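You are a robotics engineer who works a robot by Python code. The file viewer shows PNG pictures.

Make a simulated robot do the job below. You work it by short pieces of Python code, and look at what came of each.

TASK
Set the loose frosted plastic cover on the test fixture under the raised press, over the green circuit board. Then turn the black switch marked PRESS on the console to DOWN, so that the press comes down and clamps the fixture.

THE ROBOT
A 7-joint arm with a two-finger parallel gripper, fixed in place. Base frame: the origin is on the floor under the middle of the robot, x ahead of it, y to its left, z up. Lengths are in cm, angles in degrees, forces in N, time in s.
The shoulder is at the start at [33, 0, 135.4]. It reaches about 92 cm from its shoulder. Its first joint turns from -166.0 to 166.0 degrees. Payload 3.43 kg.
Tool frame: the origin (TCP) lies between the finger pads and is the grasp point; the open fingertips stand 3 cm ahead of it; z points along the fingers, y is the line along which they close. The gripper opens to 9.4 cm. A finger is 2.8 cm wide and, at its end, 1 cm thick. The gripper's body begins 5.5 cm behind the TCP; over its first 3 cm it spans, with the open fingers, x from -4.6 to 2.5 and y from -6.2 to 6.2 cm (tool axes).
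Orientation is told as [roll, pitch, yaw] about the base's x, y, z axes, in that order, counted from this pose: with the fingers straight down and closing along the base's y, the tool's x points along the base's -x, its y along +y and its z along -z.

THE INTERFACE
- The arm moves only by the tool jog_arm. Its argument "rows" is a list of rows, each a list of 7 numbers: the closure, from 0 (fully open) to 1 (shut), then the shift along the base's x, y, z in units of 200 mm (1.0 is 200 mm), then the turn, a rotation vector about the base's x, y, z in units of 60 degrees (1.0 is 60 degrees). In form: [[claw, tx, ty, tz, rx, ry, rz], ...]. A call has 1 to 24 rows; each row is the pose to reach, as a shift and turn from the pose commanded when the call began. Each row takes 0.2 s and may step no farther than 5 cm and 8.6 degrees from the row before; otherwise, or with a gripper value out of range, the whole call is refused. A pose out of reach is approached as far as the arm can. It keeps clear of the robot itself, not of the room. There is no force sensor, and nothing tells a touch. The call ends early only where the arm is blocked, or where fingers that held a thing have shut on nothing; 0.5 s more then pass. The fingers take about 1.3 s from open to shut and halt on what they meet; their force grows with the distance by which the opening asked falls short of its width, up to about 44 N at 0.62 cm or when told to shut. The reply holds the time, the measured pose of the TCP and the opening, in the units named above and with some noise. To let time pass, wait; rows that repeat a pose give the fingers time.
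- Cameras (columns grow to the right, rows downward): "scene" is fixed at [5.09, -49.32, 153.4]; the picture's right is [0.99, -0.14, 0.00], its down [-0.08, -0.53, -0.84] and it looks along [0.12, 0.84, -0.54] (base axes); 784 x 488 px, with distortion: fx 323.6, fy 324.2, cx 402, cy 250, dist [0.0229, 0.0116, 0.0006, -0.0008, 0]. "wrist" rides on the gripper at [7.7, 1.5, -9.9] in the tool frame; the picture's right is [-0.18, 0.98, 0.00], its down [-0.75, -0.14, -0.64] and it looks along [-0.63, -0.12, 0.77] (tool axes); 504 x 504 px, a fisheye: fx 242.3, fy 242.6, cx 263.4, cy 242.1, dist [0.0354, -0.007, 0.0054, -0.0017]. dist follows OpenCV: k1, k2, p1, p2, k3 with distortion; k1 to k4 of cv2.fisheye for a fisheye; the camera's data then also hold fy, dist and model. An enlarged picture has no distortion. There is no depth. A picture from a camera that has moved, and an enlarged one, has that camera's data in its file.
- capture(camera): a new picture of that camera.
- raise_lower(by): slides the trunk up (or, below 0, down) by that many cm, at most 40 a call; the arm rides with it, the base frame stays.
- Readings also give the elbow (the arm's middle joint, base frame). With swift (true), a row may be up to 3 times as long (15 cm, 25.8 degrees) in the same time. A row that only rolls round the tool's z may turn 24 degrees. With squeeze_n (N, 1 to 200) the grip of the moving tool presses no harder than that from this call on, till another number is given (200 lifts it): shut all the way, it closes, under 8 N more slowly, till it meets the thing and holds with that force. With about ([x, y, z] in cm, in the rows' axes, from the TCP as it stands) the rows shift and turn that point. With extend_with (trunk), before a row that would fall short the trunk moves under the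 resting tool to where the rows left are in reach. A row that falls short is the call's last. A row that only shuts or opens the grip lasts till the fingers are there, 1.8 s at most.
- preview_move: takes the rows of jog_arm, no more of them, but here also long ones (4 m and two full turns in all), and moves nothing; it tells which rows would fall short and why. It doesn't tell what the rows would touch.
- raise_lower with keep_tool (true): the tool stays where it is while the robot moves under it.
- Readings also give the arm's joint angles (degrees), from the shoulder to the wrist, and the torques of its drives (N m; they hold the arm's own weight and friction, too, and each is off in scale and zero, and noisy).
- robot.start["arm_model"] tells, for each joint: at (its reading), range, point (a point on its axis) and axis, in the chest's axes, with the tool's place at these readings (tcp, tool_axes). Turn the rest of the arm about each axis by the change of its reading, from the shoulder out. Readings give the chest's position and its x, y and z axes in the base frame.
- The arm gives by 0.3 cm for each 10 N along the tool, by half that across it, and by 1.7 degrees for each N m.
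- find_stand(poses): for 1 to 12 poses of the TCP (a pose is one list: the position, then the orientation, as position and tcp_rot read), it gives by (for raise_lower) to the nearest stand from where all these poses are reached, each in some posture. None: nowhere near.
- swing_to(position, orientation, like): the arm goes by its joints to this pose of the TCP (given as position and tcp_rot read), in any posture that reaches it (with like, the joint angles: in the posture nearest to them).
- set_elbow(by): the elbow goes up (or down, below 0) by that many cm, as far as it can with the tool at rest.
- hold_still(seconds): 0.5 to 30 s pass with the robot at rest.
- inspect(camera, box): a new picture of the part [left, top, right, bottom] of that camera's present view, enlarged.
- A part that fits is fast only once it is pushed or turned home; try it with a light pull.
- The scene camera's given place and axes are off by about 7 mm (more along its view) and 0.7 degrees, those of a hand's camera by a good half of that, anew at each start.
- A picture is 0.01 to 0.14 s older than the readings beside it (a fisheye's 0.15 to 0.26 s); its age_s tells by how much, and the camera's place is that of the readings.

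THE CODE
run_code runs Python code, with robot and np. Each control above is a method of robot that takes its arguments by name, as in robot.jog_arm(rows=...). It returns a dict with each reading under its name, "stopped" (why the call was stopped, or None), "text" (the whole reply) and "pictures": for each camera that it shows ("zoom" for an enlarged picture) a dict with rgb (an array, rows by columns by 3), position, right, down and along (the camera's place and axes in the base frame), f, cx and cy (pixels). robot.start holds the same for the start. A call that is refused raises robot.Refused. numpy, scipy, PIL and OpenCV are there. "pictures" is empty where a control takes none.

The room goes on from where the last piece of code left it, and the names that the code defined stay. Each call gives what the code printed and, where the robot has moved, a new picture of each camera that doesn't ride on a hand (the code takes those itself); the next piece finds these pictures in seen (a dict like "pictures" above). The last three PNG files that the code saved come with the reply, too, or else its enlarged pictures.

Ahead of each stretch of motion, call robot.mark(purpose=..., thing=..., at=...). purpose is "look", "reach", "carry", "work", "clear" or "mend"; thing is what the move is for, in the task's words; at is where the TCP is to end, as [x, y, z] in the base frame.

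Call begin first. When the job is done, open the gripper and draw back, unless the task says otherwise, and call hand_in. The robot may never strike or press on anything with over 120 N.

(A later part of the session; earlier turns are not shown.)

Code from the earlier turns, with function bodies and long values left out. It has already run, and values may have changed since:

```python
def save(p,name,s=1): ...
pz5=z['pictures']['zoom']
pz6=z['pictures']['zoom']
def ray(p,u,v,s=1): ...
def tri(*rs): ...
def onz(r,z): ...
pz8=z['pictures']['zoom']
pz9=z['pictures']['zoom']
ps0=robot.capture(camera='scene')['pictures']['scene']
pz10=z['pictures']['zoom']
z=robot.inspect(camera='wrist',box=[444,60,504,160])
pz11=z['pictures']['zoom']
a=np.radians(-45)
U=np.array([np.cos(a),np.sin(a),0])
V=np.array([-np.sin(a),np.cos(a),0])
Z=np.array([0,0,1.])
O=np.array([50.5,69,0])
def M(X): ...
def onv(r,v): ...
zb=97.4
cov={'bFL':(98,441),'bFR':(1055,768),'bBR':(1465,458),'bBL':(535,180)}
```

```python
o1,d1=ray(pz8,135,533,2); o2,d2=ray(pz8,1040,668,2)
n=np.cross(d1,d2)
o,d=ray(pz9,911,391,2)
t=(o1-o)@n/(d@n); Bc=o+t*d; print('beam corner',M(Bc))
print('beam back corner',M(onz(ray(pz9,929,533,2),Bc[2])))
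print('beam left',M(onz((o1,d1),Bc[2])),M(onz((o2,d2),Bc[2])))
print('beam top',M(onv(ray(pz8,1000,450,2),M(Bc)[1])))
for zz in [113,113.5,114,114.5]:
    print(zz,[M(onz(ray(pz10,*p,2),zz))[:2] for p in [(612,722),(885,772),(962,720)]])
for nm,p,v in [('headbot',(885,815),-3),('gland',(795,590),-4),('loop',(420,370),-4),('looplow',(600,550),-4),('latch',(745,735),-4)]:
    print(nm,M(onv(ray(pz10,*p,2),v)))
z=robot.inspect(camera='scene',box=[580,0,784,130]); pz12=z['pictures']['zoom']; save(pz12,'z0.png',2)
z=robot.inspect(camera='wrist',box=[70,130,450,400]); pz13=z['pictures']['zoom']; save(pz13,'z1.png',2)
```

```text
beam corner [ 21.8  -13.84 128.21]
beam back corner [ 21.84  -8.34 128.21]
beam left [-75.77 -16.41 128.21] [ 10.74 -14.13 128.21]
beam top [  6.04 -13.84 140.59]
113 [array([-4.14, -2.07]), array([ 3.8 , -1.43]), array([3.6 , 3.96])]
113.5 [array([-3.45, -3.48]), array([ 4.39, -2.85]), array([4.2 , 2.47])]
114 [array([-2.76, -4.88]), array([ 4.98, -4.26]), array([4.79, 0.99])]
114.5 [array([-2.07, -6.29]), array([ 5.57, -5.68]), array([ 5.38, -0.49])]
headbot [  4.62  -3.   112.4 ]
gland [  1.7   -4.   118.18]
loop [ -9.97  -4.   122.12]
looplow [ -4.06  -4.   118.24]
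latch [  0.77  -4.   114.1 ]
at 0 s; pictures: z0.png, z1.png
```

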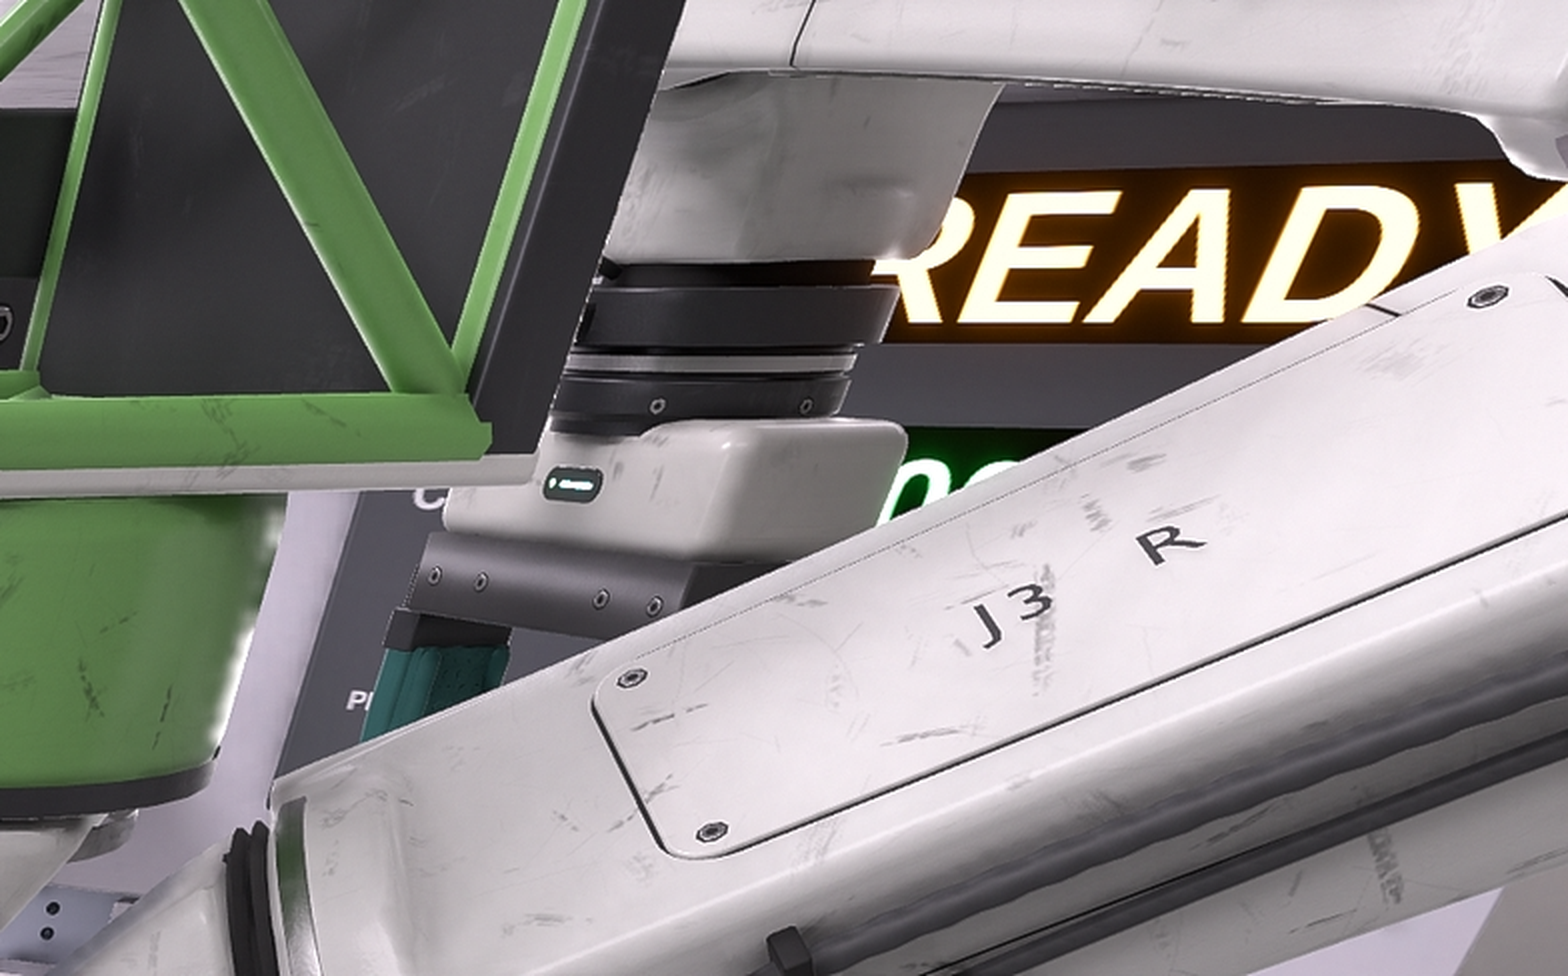

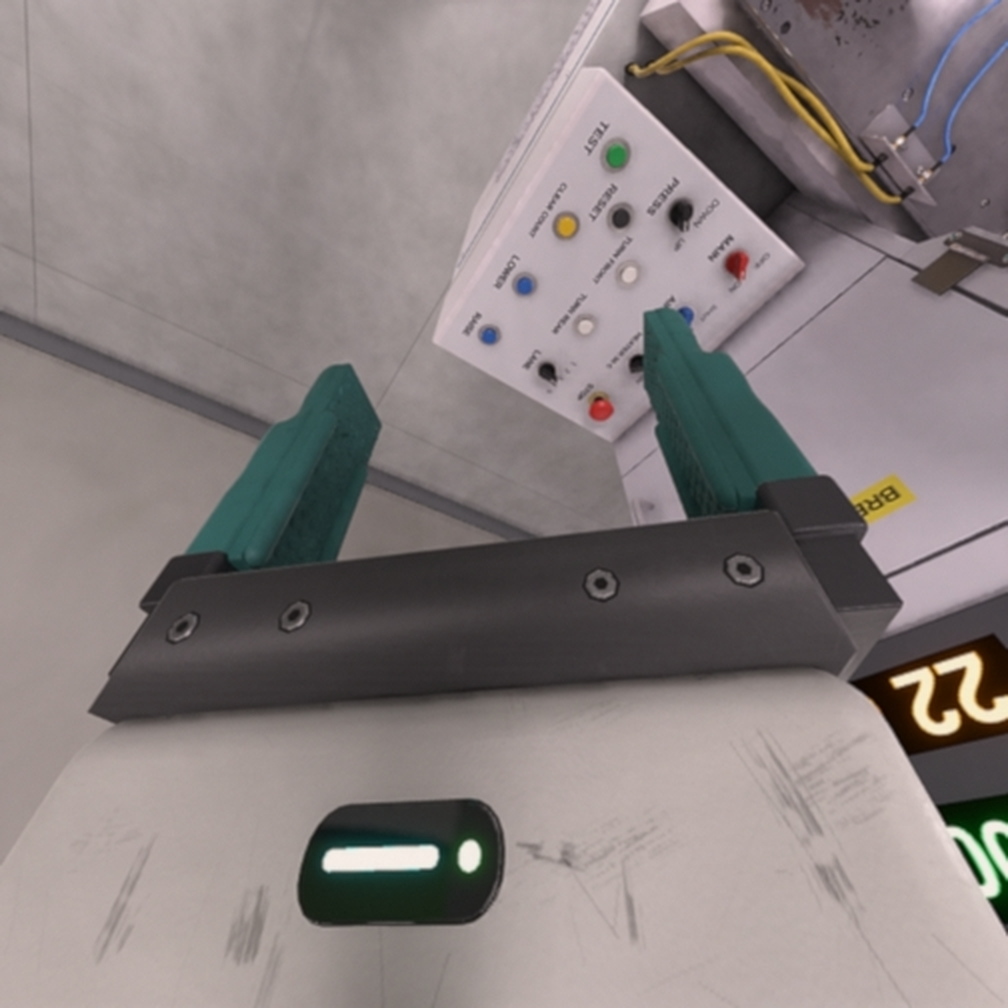

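```python
from scipy.spatial.transform import Rotation as Rot, Slerp
from scipy.optimize import least_squares
R0=np.diag([-1.,1,-1])
def Rrpy(r): return Rot.from_euler('xyz',r,degrees=True).as_matrix()@R0
def rpy(R): return Rot.from_matrix(R@R0.T).as_euler('xyz',degrees=True)
def B(u,v,z): return O+u*U+v*V+z*Z
def Rtool(alpha,yaw): return Rrpy([alpha,0,yaw])
am=robot.start['arm_model']
def fk(q,chest=np.array([33.09,0.02,135.36])):
    R=np.eye(3);t=np.zeros(3);pts=[];axs=[]
    for i in range(7):
        p=np.array(am['point'][i]);ax=np.array(am['axis'][i]);ax=ax/np.linalg.norm(ax)
        pts.append(R@p+t+chest);axs.append(R@ax)
        Ri=Rot.from_rotvec(ax*np.radians(q[i]-am['at'][i])).as_matrix()
        t=t+R@(p-Ri@p);R=R@Ri
    return R@np.array(am['tcp'])+t+chest,R@np.array(am['tool_axes']).T,np.array(pts),np.array(axs)
cur={'p':np.array(robot.start['position']),'R':Rrpy(robot.start['tcp_rot']),'c':0.0}
def mkrows(poses):
    return [[float(c)]+list(map(float,(p-cur['p'])/20))+list(map(float,Rot.from_matrix(R@cur['R'].T).as_rotvec(degrees=True)/60)) for p,R,c in poses]
Rg=Rtool(25,-46); print(Rg)
tipg=B(-4.9,-21.1,98.4)+0.5*Rg[:,2]; pg=tipg-3*Rg[:,2]
pre=pg-12*Rg[:,2]
pl=pg+5*U+16.75*V+1*Z
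r=robot.preview_move(rows=mkrows([(pre,Rg,0.3),(pg,Rg,0.3),(pl,Rg,0.3)])); print(r)
print('post base',M(onz(ray(pz8,210,960,2),80)),'roof',[M(onv(ray(pz8,*p,2),-15)) for p in [(15,100),(1000,30)]])
print('forearm low edge',onz(ray(pz12,850,72,2),156),ray(pz12,850,72,2))
```

```text
[[-0.69  0.65  0.3 ]
 [ 0.72  0.63  0.29]
 [ 0.    0.42 -0.91]]
{'stopped': None, 'text': "would fall short: row 1, 2, 3 (row 1: the arm would meet the robot's body; short by 59.0 cm and 52.0 degrees; another posture of the arm reaches the last pose; with extend_with the robot looks for a place from which the rows are in reach)", 'would fall short': "row 1, 2, 3 (row 1: the arm would meet the robot's body; short by 59.0 cm and 52.0 degrees; another posture of the arm reaches the last pose; with extend_with the robot looks for a place from which the rows are in reach)", 'pictures': {}}
post base [-87.01  -5.79  80.  ] roof [array([-85.07, -15.  , 160.8 ]), array([  3.55, -15.  , 161.54])]
forearm low edge [ 40.38 -11.41 156.  ] (array([  5.09, -49.32, 153.4 ]), array([0.68, 0.73, 0.05]))
at 0 s; pictures: scene
```

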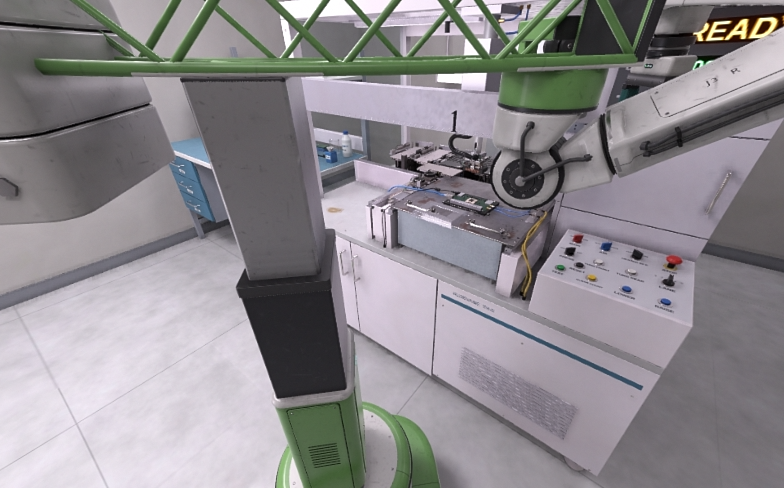

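```python
def bez(P,s):
    P=[np.array(p,float) for p in P]
    while len(P)>1: P=[(1-s)*a+s*b for a,b in zip(P[:-1],P[1:])]
    return P[0]
def ease(n): 
    t=np.arange(1,n+1)/n; return t*t*(3-2*t)
def slerp(Ra,Rb,s): return Rot.from_rotvec(Rot.from_matrix(Rb@Ra.T).as_rotvec()*s).as_matrix()@Ra
def path(ctrl,R,c,n):
    return [(bez([cur['p']]+ctrl,s),slerp(cur['R'],R,s),cur['c']+(c-cur['c'])*s) for s in ease(n)]
print(M(cur['p']),M(pre),pre)
for mid in [[],[B(47,-26,118)],[B(40,-20,118)],[B(47,-15,125)],[B(30,-22,125)]]:
    r=robot.preview_move(rows=mkrows(path(mid+[pre],Rg,0.3,20)+[(pg,Rg,0.3),(pl,Rg,0.3)])); print(mid,r['text'])
```

```text
[ 46.99 -28.38 139.7 ] [ -5.01 -27.23 111.54] [ 27.71  53.29 111.54]
[] would fall short: row 2, 3, 4, 5, 6, 7, 8, 9, 10, 11, 12, 13, 14, 15, 16, 17, 18, 19, 20, 21, 22 (row 2: the arm would meet the robot's body; short by 1.5 cm and 1.0 degrees; another posture of the arm reaches the last pose; with extend_with the robot looks for a place from which the rows are in reach)
[array([ 65.35,  17.38, 118.  ])] would fall short: row 2, 3, 4, 5, 6, 7, 8, 9, 10, 11, 12, 13, 14, 15, 16, 17, 18, 19, 20, 21, 22 (row 2: the arm would meet the robot's body; short by 0.9 cm and 1.0 degrees; another posture of the arm reaches the last pose; with extend_with the robot looks for a place from which the rows are in reach)
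[array([ 64.64,  26.57, 118.  ])] would fall short: row 2, 3, 4, 5, 6, 7, 8, 9, 10, 11, 12, 13, 14, 15, 16, 17, 18, 19, 20, 21, 22 (row 2: the arm would meet the robot's body; short by 1.1 cm and 1.0 degrees; another posture of the arm reaches the last pose; with extend_with the robot looks for a place from which the rows are in reach)
[array([ 73.13,  25.16, 125.  ])] would fall short: row 2, 3, 4, 5, 6, 7, 8, 9, 10, 11, 12, 13, 14, 15, 16, 17, 18, 19, 20, 21, 22 (row 2: the arm would meet the robot's body; short by 0.4 cm and 1.0 degrees; another posture of the arm reaches the last pose; with extend_with the robot looks for a place from which the rows are in reach)
[array([ 56.16,  32.23, 125.  ])] would fall short: row 2, 3, 4, 5, 6, 7, 8, 9, 10, 11, 12, 13, 14, 15, 16, 17, 18, 19, 20, 21, 22 (row 2: the arm would meet the robot's body; short by 1.1 cm and 1.0 degrees; another posture of the arm reaches the last pose; with extend_with the robot looks for a place from which the rows are in reach)
at 0 s; pictures: scene
```

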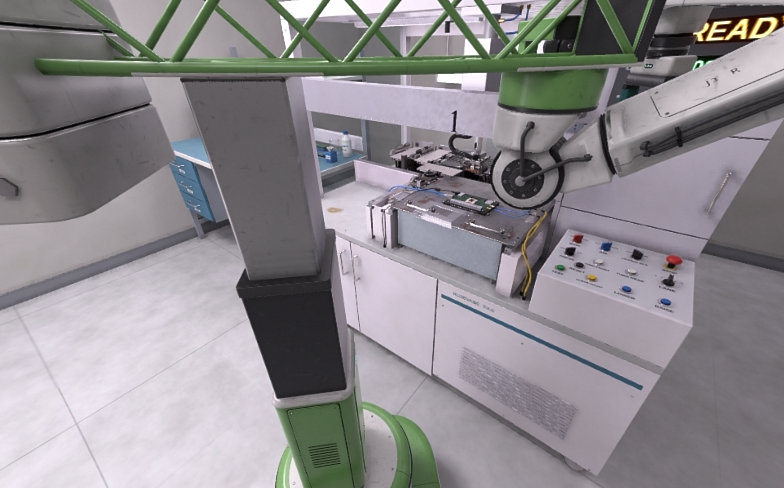

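```python
for d in [(5,0,0),(-5,0,0),(0,5,0),(0,-5,0),(0,0,-5),(0,0,5),(0,10,-10),(-3,10,-10),(0,0,-25)]:
    r=robot.preview_move(rows=mkrows([(cur['p']+np.array(d),cur['R'],0)])); print(d,r['text'][:150])
for e in [(0,0,-20),(0,0,20),(10,0,0),(0,10,0),(0,-10,0)]:
    r=robot.preview_move(rows=mkrows([(cur['p'],Rrpy(e),0)])); print(e,r['text'][:150])
```

```text
(5, 0, 0) every row is in reach
(-5, 0, 0) would fall short: row 1 (row 1: the arm would meet the robot's body; short by 4.8 cm and 0.0 degrees; the last pose is in reach with the trunk moved b
(0, 5, 0) would fall short: row 1 (row 1: the arm would meet the robot's body; short by 4.5 cm and 0.0 degrees; another posture of the arm reaches the last pose
(0, -5, 0) every row is in reach
(0, 0, -5) would fall short: row 1 (row 1: the arm would meet the robot's body; short by 4.7 cm and 0.0 degrees; another posture of the arm reaches the last pose
(0, 0, 5) every row is in reach
(0, 10, -10) would fall short: row 1 (row 1: the arm would meet the robot's body; short by 13.8 cm and 0.0 degrees; another posture of the arm reaches the last pos
(-3, 10, -10) would fall short: row 1 (row 1: the arm would meet the robot's body; short by 14.3 cm and 0.0 degrees; another posture of the arm reaches the last pos
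(0, 0, -25) would fall short: row 1 (row 1: the arm would meet the robot's body; short by 24.7 cm and 0.0 degrees; another posture of the arm reaches the last pos
(0, 0, -20) every row is in reach
(0, 0, 20) every row is in reach
(10, 0, 0) every row is in reach
(0, 10, 0) every row is in reach
(0, -10, 0) would fall short: row 1 (row 1: the arm would meet the robot's body; short by 0.0 cm and 9.0 degrees; the last pose is in reach with the trunk moved b
at 0 s; pictures: scene
```

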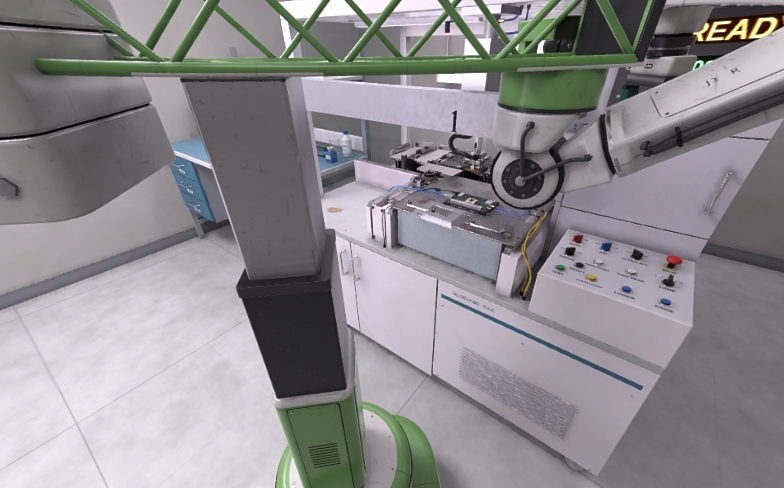

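```python
p0=cur['p']
for mid in [[p0+[10,5,-10]],[p0+[15,10,-15]],[p0+[20,10,-20]],[p0+[10,0,-10],B(40,-24,118)],[p0+[15,0,-10],B(40,-24,118)],[p0+[20,0,-10],B(45,-24,115)]]:
    r=robot.preview_move(rows=mkrows(path(mid+[pre],Rg,0.3,20)+[(pg,Rg,0.3),(pl,Rg,0.3)])); print(mid,r['text'])
```

```text
[array([ 73.66,  20.7 , 129.7 ])] would fall short: row 3, 8, 9, 10, 11, 12, 13, 14, 15, 16, 17, 18, 19, 20, 21, 22 (row 3: the arm would meet the robot's body; short by 0.3 cm and 1.0 degrees; another posture of the arm reaches the last pose; with extend_with the robot looks for a place from which the rows are in reach)
[array([ 78.66,  25.7 , 124.7 ])] would fall short: row 14, 15, 16, 17, 18, 19, 20, 21, 22 (row 14: joint 6, 7 at its end (1 is at the shoulder); short by 5.6 cm and 4.0 degrees; another posture of the arm reaches the last pose; with extend_with the robot looks for a place from which the rows are in reach)
[array([ 83.66,  25.7 , 119.7 ])] would fall short: row 14, 15, 16, 17, 18, 19, 20, 21 (row 14: joint 6, 7 at its end (1 is at the shoulder); short by 2.1 cm and 1.0 degrees; another posture of the arm reaches the last pose; with extend_with the robot looks for a place from which the rows are in reach)
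[array([ 73.66,  15.7 , 129.7 ]), array([ 61.81,  23.75, 118.  ])] would fall short: row 11, 12, 13, 14, 15, 16, 17, 18, 19, 20, 21, 22 (row 11: the arm would meet the robot's body; short by 3.8 cm and 3.0 degrees; another posture of the arm reaches the last pose; with extend_with the robot looks for a place from which the rows are in reach)
[array([ 78.66,  15.7 , 129.7 ]), array([ 61.81,  23.75, 118.  ])] would fall short: row 12, 13, 14, 15, 16, 17, 18, 19, 20, 21, 22 (row 12: joint 4 at its end (1 is at the shoulder); short by 5.7 cm and 4.0 degrees; another posture of the arm reaches the last pose; with extend_with the robot looks for a place from which the rows are in reach)
[array([ 83.66,  15.7 , 129.7 ]), array([ 65.35,  20.21, 115.  ])] would fall short: row 12, 13, 14, 15, 16, 17, 18, 19, 20, 21, 22 (row 12: joint 4 at its end (1 is at the shoulder); short by 3.3 cm and 2.0 degrees; another posture of the arm reaches the last pose; with extend_with the robot looks for a place from which the rows are in reach)
at 0 s; pictures: scene
```

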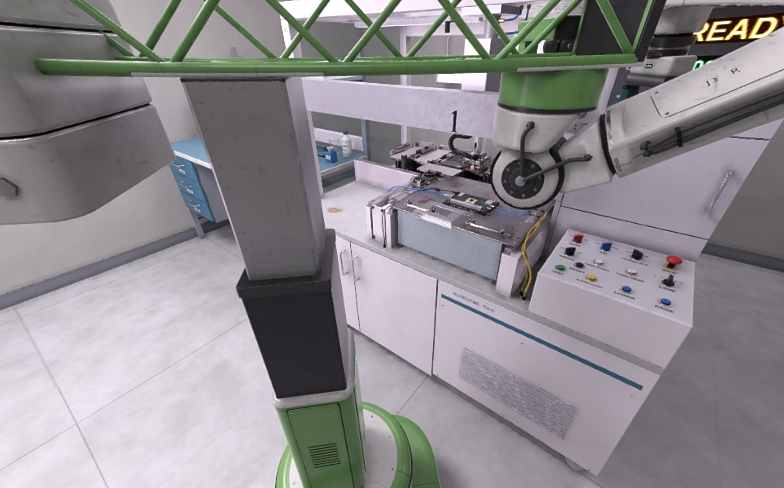

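```python
rng=np.array(am['range'])
def ik(p,R,q0,ez=None,chest=np.array([33.09,0.02,135.36])):
    def f(q):
        a,b,pts,_=fk(q,chest)
        r=list(a-p)+list(Rot.from_matrix(b@R.T).as_rotvec()*30)+list((q-q0)*1e-3)
        if ez is not None: r.append((pts[3][2]-ez)*0.1)
        return r
    s=least_squares(f,np.clip(q0,rng[:,0]+.1,rng[:,1]-.1),bounds=(rng[:,0],rng[:,1])); return s.x,s.cost
Rg=Rtool(-25,134); print(Rg)
for P in [pre,pg,pl]:
  for ez in [150,140,130,120]:
    q,c=ik(P,Rg,np.array([-40,90,-70,90,140,-60,0.]),ez); pts=fk(q)[2]; print(ez,q,round(c,3),M(pts[3]),M(pts[5]))
for mid in [[p0+[12,7,-12]],[p0+[15,10,-15]],[p0+[15,15,-15]],[p0+[20,10,-20]],[p0+[12,4,-10],B(35,-15,120)]]:
    ps=path(mid+[pre],Rg,0.3,24)
    r=robot.preview_move(rows=mkrows(ps[:21]+ps[-1:]+[(pg,Rg,0.3),(pl,Rg,0.3)])); print(mid,r['text'])
```

```text
[[ 0.69 -0.65  0.3 ]
 [-0.72 -0.63  0.29]
 [ 0.   -0.42 -0.91]]
150 [ -64.27  116.56 -126.63  116.91   79.16  -63.65   46.8 ] 0.006 [ 22.32 -29.83 149.98] [ -5.15 -35.9  130.12]
140 [ -55.67   99.04 -109.29  116.43   69.8   -84.65   41.28] 0.005 [ 26.15 -25.56 140.  ] [ -5.15 -35.9  130.12]
130 [ -53.19   82.33  -96.67  115.57   59.61 -101.7    33.78] 0.005 [ 27.53 -25.3  130.01] [ -5.15 -35.9  130.12]
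120 [ -54.69   67.14  -85.18  114.11   47.2  -115.     23.73] 0.015 [ 26.99 -27.91 121.27] [ -5.14 -35.89 130.1 ]
150 [ -73.04  109.92 -147.    105.3    72.37  -47.66   50.25] 0.13 [ 17.74 -30.33 145.08] [ -5.05 -30.83 119.29]
140 [ -63.52  101.   -132.61  104.8    66.46  -61.58   44.38] 0.006 [ 22.1  -26.99 139.98] [ -5.06 -30.83 119.24]
130 [ -54.38   84.03 -114.32  103.69   55.43  -81.04   33.79] 0.006 [ 27.08 -25.41 130.  ] [ -5.06 -30.83 119.24]
120 [-51.35  66.39 -98.66 101.82  41.84 -96.18  21.01] 0.007 [ 29.03 -27.95 120.02] [ -5.06 -30.83 119.24]
150 [ -63.04  105.53 -147.     85.34   82.89  -40.85   20.83] 0.305 [ 23.17 -26.95 142.3 ] [ -0.03 -14.1  120.31]
140 [ -58.07  101.37 -137.97   84.93   77.2   -48.05   18.96] 0.005 [ 25.65 -25.71 139.98] [ -0.06 -14.08 120.24]
130 [ -47.81   83.75 -111.29   83.39   59.17  -70.      8.85] 0.004 [ 31.15 -24.58 130.01] [ -0.06 -14.08 120.24]
120 [-47.22  65.27 -87.43  80.58  40.3  -85.83  -5.12] 0.006 [ 31.4  -27.5  120.03] [ -0.06 -14.08 120.24]
[array([ 75.66,  22.7 , 127.7 ])] would fall short: row 4, 9, 10, 11, 12, 13, 14, 15, 16, 17, 18, 19, 20, 21, 22, 23, 24 (row 4: the arm would meet the robot's body; short by 0.9 cm and 4.0 degrees; another posture of the arm reaches the last pose; with extend_with the robot looks for a place from which the rows are in reach)
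[array([ 78.66,  25.7 , 124.7 ])] would fall short: row 10, 11, 12, 13, 14, 15, 16, 17, 18, 19, 20, 21, 22, 23, 24 (row 10: the arm would meet the robot's body; short by 2.6 cm and 8.0 degrees; another posture of the arm reaches the last pose; with extend_with the robot looks for a place from which the rows are in reach)
[array([ 78.66,  30.7 , 124.7 ])] would fall short: row 3 (row 3: the arm would meet the robot's body; short by 0.6 cm and 2.0 degrees; another posture of the arm reaches the last pose; with extend_with the robot looks for a place from which the rows are in reach)
[array([ 83.66,  25.7 , 119.7 ])] every row is in reach
[array([ 75.66,  19.7 , 129.7 ]), array([ 64.64,  33.64, 120.  ])] every row is in reach
at 0 s; pictures: scene
```

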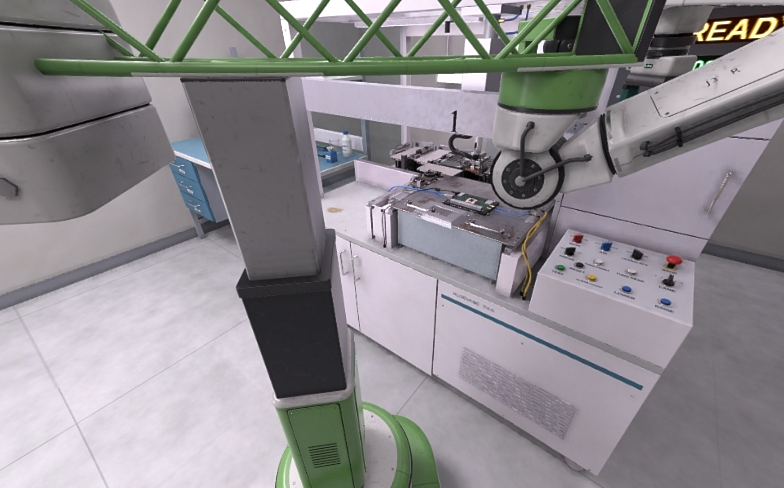

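```python
boxes={'beam':([-85,-14.5,128],[22,-8,141]),'roof':([-90,-16,160],[90,60,175]),'cab':([28,4,80],[90,60,175]),'head':([-4.5,-4,111],[4.5,5,160]),'loop':([-12,-7,116],[3,2,128]),'plate':([-28,-20.8,80],[27,25,97.4]),'console':([36,-25,80],[72,5,94.5])}
def dbox(X,b):
    m=M(X); return np.linalg.norm(np.maximum(0,np.maximum(np.array(b[0])-m,m-np.array(b[1]))))
sph=[((0,0,-20.5),6),((0,0,-16),5),((0,0,-12),4.6),((-1,3,-8),4.3),((-1,-3,-8),4.3),((7.7,1.5,-10.5),3.2),((0,0,-3),3)]
def clear(ps):
    return {k:round(min(dbox(p+R@np.array(s),b)-r for p,R,c in ps for s,r in sph),1) for k,b in boxes.items()}
def trap(n,f=0.25):
    t=(np.arange(n)+.5)/n; w=np.sin(np.clip(np.minimum(t,1-t)/f,0,1)*np.pi/2); s=np.cumsum(w); return s/s[-1]
def path(ctrl,R,c,n,f=0.25):
    return [(bez([cur['p']]+ctrl,s),slerp(cur['R'],R,s),cur['c']+(c-cur['c'])*s) for s in trap(n,f)]
def steps(ps):
    a=[(cur['p'],cur['R'],0)]+ps
    return max(np.linalg.norm(x[0]-y[0]) for x,y in zip(a,a[1:])),max(np.degrees(Rot.from_matrix(x[1]@y[1].T).magnitude()) for x,y in zip(a,a[1:]))
pre=pg-9*Rg[:,2]
cpre=1-6.2/9.4
for mid in [[p0+[20,10,-20]],[p0+[18,13,-22]],[p0+[12,4,-10],B(35,-15,120)],[p0+[11,4,-12],B(35,-20,115)],[p0+[11,5,-12],B(30,-22,115)]]:
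    ps=path(mid+[pre],Rg,cpre,22)
    r=robot.preview_move(rows=mkrows(ps+[(pg,Rg,0.3),(pl,Rg,0.3)])); print(mid,r['text'],clear(ps),steps(ps))
```

```text
[array([ 83.66,  25.7 , 119.7 ])] every row is in reach {'beam': np.float64(1.2), 'roof': np.float64(3.7), 'cab': np.float64(16.6), 'head': np.float64(14.3), 'loop': np.float64(11.6), 'plate': np.float64(12.5), 'console': np.float64(24.1)} (np.float64(5.629917023001037), np.float64(7.4918611379480815))
[array([ 81.66,  28.7 , 117.7 ])] would fall short: row 2 (row 2: the arm would meet the robot's body; short by 0.3 cm and 1.0 degrees; another posture of the arm reaches the last pose; with extend_with the robot looks for a place from which the rows are in reach) {'beam': np.float64(1.4), 'roof': np.float64(3.8), 'cab': np.float64(16.2), 'head': np.float64(13.8), 'loop': np.float64(11.3), 'plate': np.float64(12.5), 'console': np.float64(23.9)} (np.float64(5.355806841319331), np.float64(7.4918611379480815))
[array([ 75.66,  19.7 , 129.7 ]), array([ 64.64,  33.64, 120.  ])] every row is in reach {'beam': np.float64(1.2), 'roof': np.float64(3.8), 'cab': np.float64(18.2), 'head': np.float64(14.8), 'loop': np.float64(12.2), 'plate': np.float64(12.5), 'console': np.float64(26.3)} (np.float64(5.770119172409209), np.float64(7.4918611379480815))
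[array([ 74.66,  19.7 , 127.7 ]), array([ 61.11,  30.11, 115.  ])] would fall short: row 13, 14, 15, 16, 17, 18, 19, 20, 21, 22, 23, 24 (row 13: the arm would meet the robot's body; short by 3.5 cm and 7.0 degrees; another posture of the arm reaches the last pose; with extend_with the robot looks for a place from which the rows are in reach) {'beam': np.float64(4.2), 'roof': np.float64(4.6), 'cab': np.float64(20.4), 'head': np.float64(16.2), 'loop': np.float64(13.5), 'plate': np.float64(12.5), 'console': np.float64(23.8)} (np.float64(5.551150515250863), np.float64(7.4918611379480815))
[array([ 74.66,  20.7 , 127.7 ]), array([ 56.16,  32.23, 115.  ])] would fall short: row 8, 9, 10, 11, 12, 13, 14, 15, 16, 17, 18, 19, 20, 21, 22, 23, 24 (row 8: the arm would meet the robot's body; short by 2.6 cm and 7.0 degrees; another posture of the arm reaches the last pose; with extend_with the robot looks for a place from which the rows are in reach) {'beam': np.float64(4.4), 'roof': np.float64(4.5), 'cab': np.float64(20.9), 'head': np.float64(16.6), 'loop': np.float64(13.7), 'plate': np.float64(12.5), 'console': np.float64(24.7)} (np.float64(5.1270039124628175), np.float64(7.4918611379480815))
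at 0 s; pictures: scene
```

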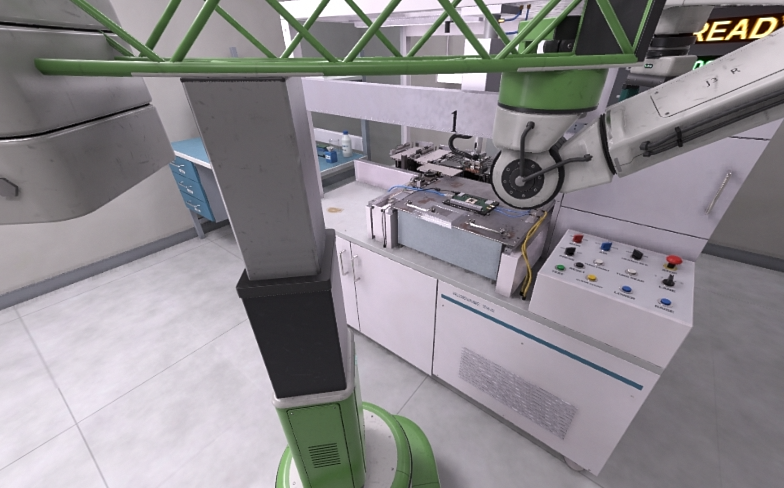

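```python
def path(ctrl,R,c,n,f=0.25):
    ss=np.linspace(0,1,300); P=np.array([bez([cur['p']]+ctrl,s) for s in ss]); L=np.r_[0,np.cumsum(np.linalg.norm(np.diff(P,axis=0),axis=1))]
    return [(bez([cur['p']]+ctrl,np.interp(s*L[-1],L,ss) if L[-1]>1e-6 else s),slerp(cur['R'],R,s),cur['c']+(c-cur['c'])*s) for s in trap(n,f)]
for m1 in [[11,3,-14],[14,4,-18],[14,8,-16]]:
  for m2 in [(42,-18,106),(48,-14,108),(36,-18,110),(48,-19,110)]:
    ps=path([p0+m1,B(*m2),pre],Rg,cpre,24)
    r=robot.preview_move(rows=mkrows(ps)); cl=clear(ps); print(m1,m2,r['text'][:120],cl['beam'],cl['roof'],cl['plate'],np.array(steps(ps)))
```

```text
[11, 3, -14] (42, -18, 106) every row is in reach 5.8 5.0 11.6 [3.76 6.87]
[11, 3, -14] (48, -14, 108) every row is in reach 4.5 4.8 11.8 [3.85 6.87]
[11, 3, -14] (36, -18, 110) every row is in reach 5.3 4.9 12.4 [3.63 6.87]
[11, 3, -14] (48, -19, 110) every row is in reach 6.6 5.0 12.4 [3.77 6.87]
[14, 4, -18] (42, -18, 106) every row is in reach 5.5 4.9 11.4 [3.88 6.87]
[14, 4, -18] (48, -14, 108) every row is in reach 4.3 4.7 11.7 [3.96 6.87]
[14, 4, -18] (36, -18, 110) every row is in reach 5.0 4.8 12.3 [3.74 6.87]
[14, 4, -18] (48, -19, 110) every row is in reach 6.3 4.8 12.4 [3.88 6.87]
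[14, 8, -16] (42, -18, 106) every row is in reach 4.8 3.9 11.5 [3.83 6.87]
[14, 8, -16] (48, -14, 108) every row is in reach 3.7 3.8 11.7 [3.92 6.87]
[14, 8, -16] (36, -18, 110) every row is in reach 4.3 3.9 12.3 [3.7  6.87]
[14, 8, -16] (48, -19, 110) every row is in reach 5.7 3.9 12.4 [3.84 6.87]
at 0 s; pictures: scene
```

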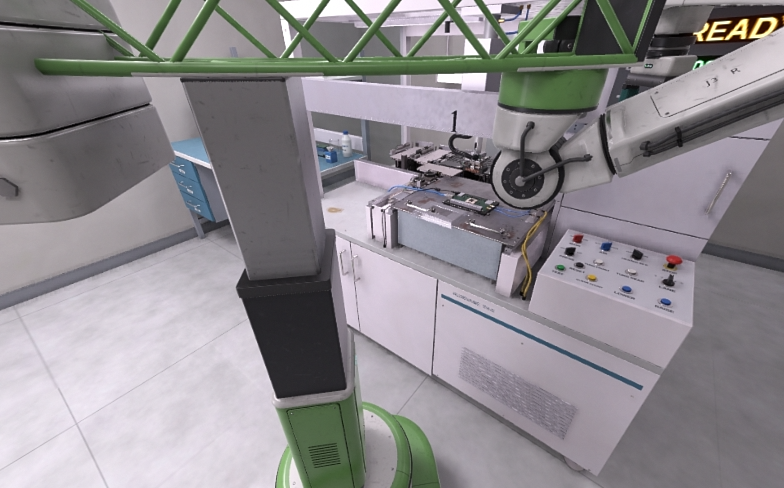

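```python
sw_s=robot.inspect(camera='scene',box=[548,234,600,266])['pictures']['zoom']
sw_w=robot.inspect(camera='wrist',box=[305,92,389,176])['pictures']['zoom']
log=[]
def show(r):
    print(r['text']); print('M',M(r['position'])); log.append(r)
def go(ps,**kw):
    r=robot.jog_arm(rows=mkrows(ps),**kw)
    cur.update(p=ps[-1][0].copy(),R=ps[-1][1].copy(),c=ps[-1][2]); show(r)
    print('err',np.array(r['position'])-cur['p'],Rot.from_matrix(Rrpy(r['tcp_rot'])@cur['R'].T).as_rotvec(degrees=True))
    return r
robot.mark(purpose='reach',thing='frosted plastic cover',at=[float(x) for x in pre])
r=go(path([p0+[11,3,-14],B(48,-19,110),pre],Rg,cpre,24))
pw1=robot.capture(camera='wrist')['pictures']['wrist']; save(pw1,'w0.png',2)
z=robot.inspect(camera='scene',box=[350,60,630,260]); s1=z['pictures']['zoom']; save(s1,'z0.png',2)
```

```text
time_s: 5.3
position: [28.54, 54.22, 108.94]
tcp_rot: [-24.8, -0.1, 134.1]
width: 6.22
joint angles: [-52.9, 83.9, -101.7, 113.3, 59.1, -95.7, 33.9]
joint torques: [-0.24, 20.69, 8.65, 1.92, -1.45, -0.11, -0.05]
elbow: [52.29, 31.58, 130.53]
joints allow a turn about the tool's z of: [150.0, 0.0]
trunk travel left (down, up): [-54.9, 6.1]
chest position: [33.09, 0.02, 135.34]
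chest axes: [[1.0, 0.0, -0.0001], [0.0, 1.0, -0.0002], [0.0001, 0.0002, 1.0]]
M [ -5.08 -25.98 108.94]
err [-0.08  0.05  0.12] [-0.07  0.21  0.1 ]
at 5 s; pictures: scene, w0.png, z0.png
```

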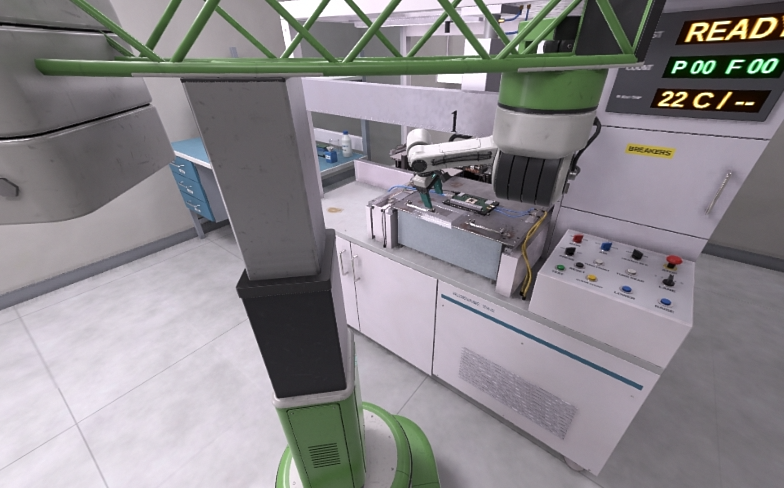

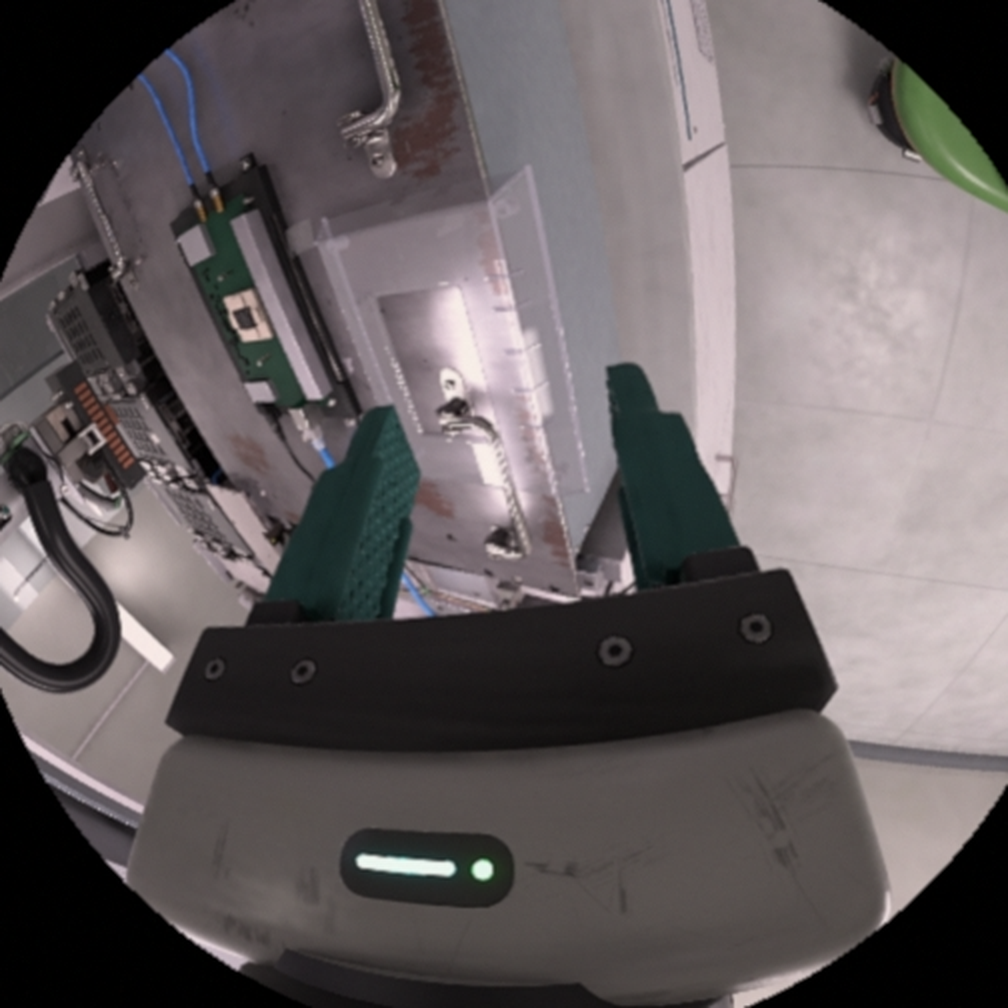

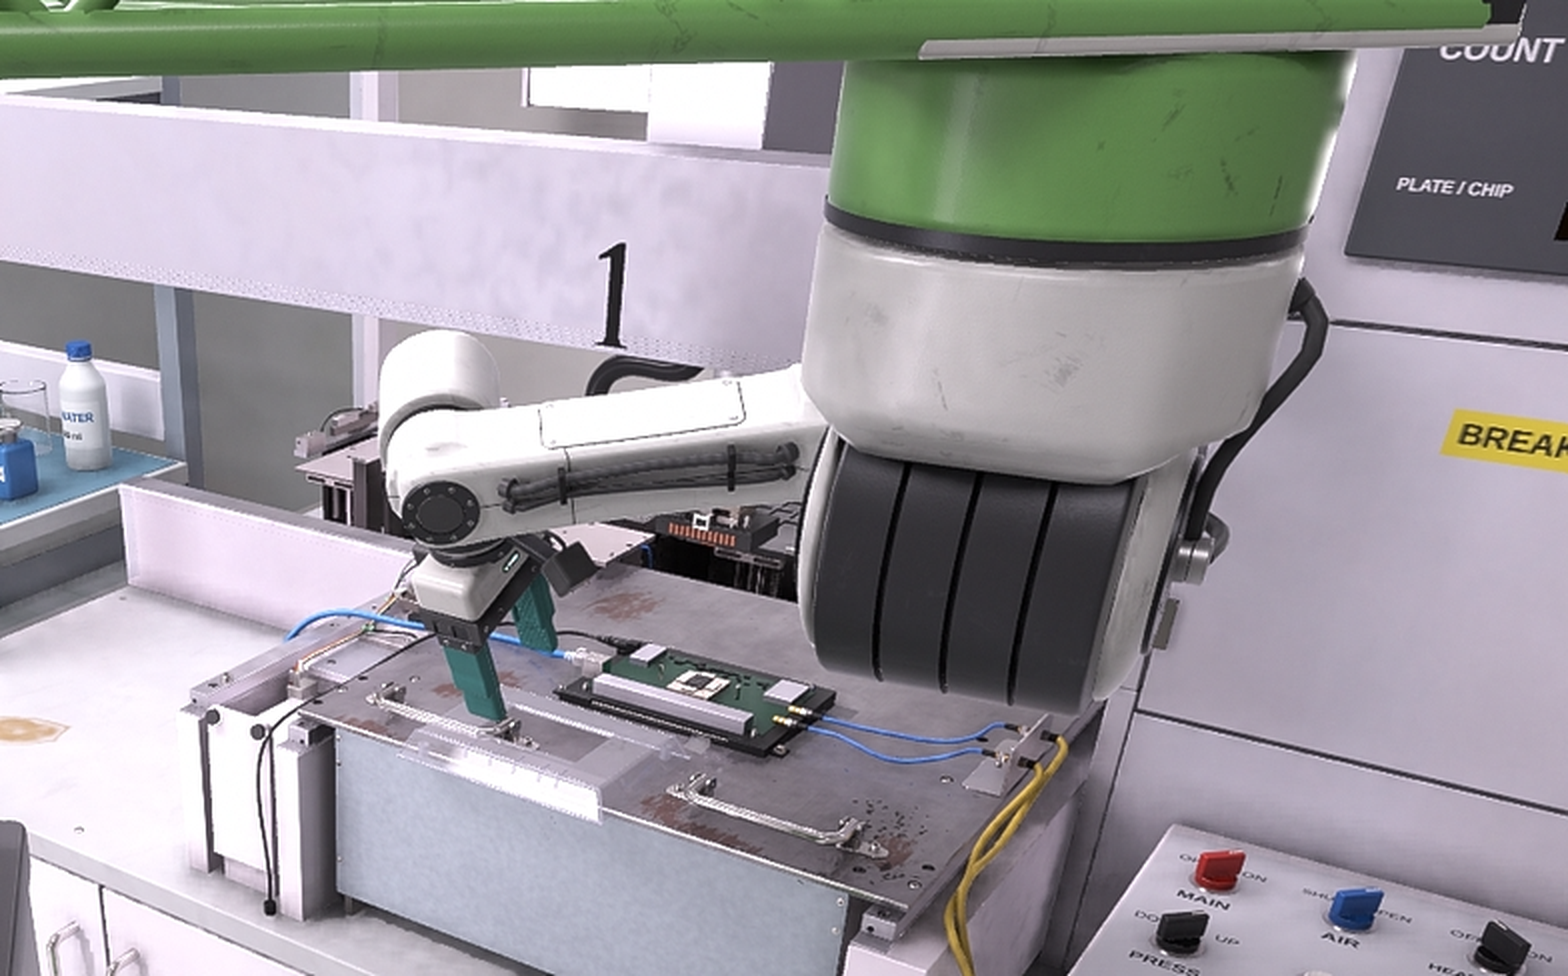

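```python
def zoom(cam,box,name=None,s=2):
    p=robot.inspect(camera=cam,box=[int(b) for b in box])['pictures']['zoom']
    if name: save(p,name,s)
    return p
w1a=zoom('wrist',[130,60,350,280],'z0.png',3)
w1b=zoom('wrist',[60,65,220,225],'z1.png',3)
s1a=zoom('scene',[395,165,485,235],'z2.png',2)
```

```text
at 5 s; pictures: z0.png, z1.png, z2.png
```

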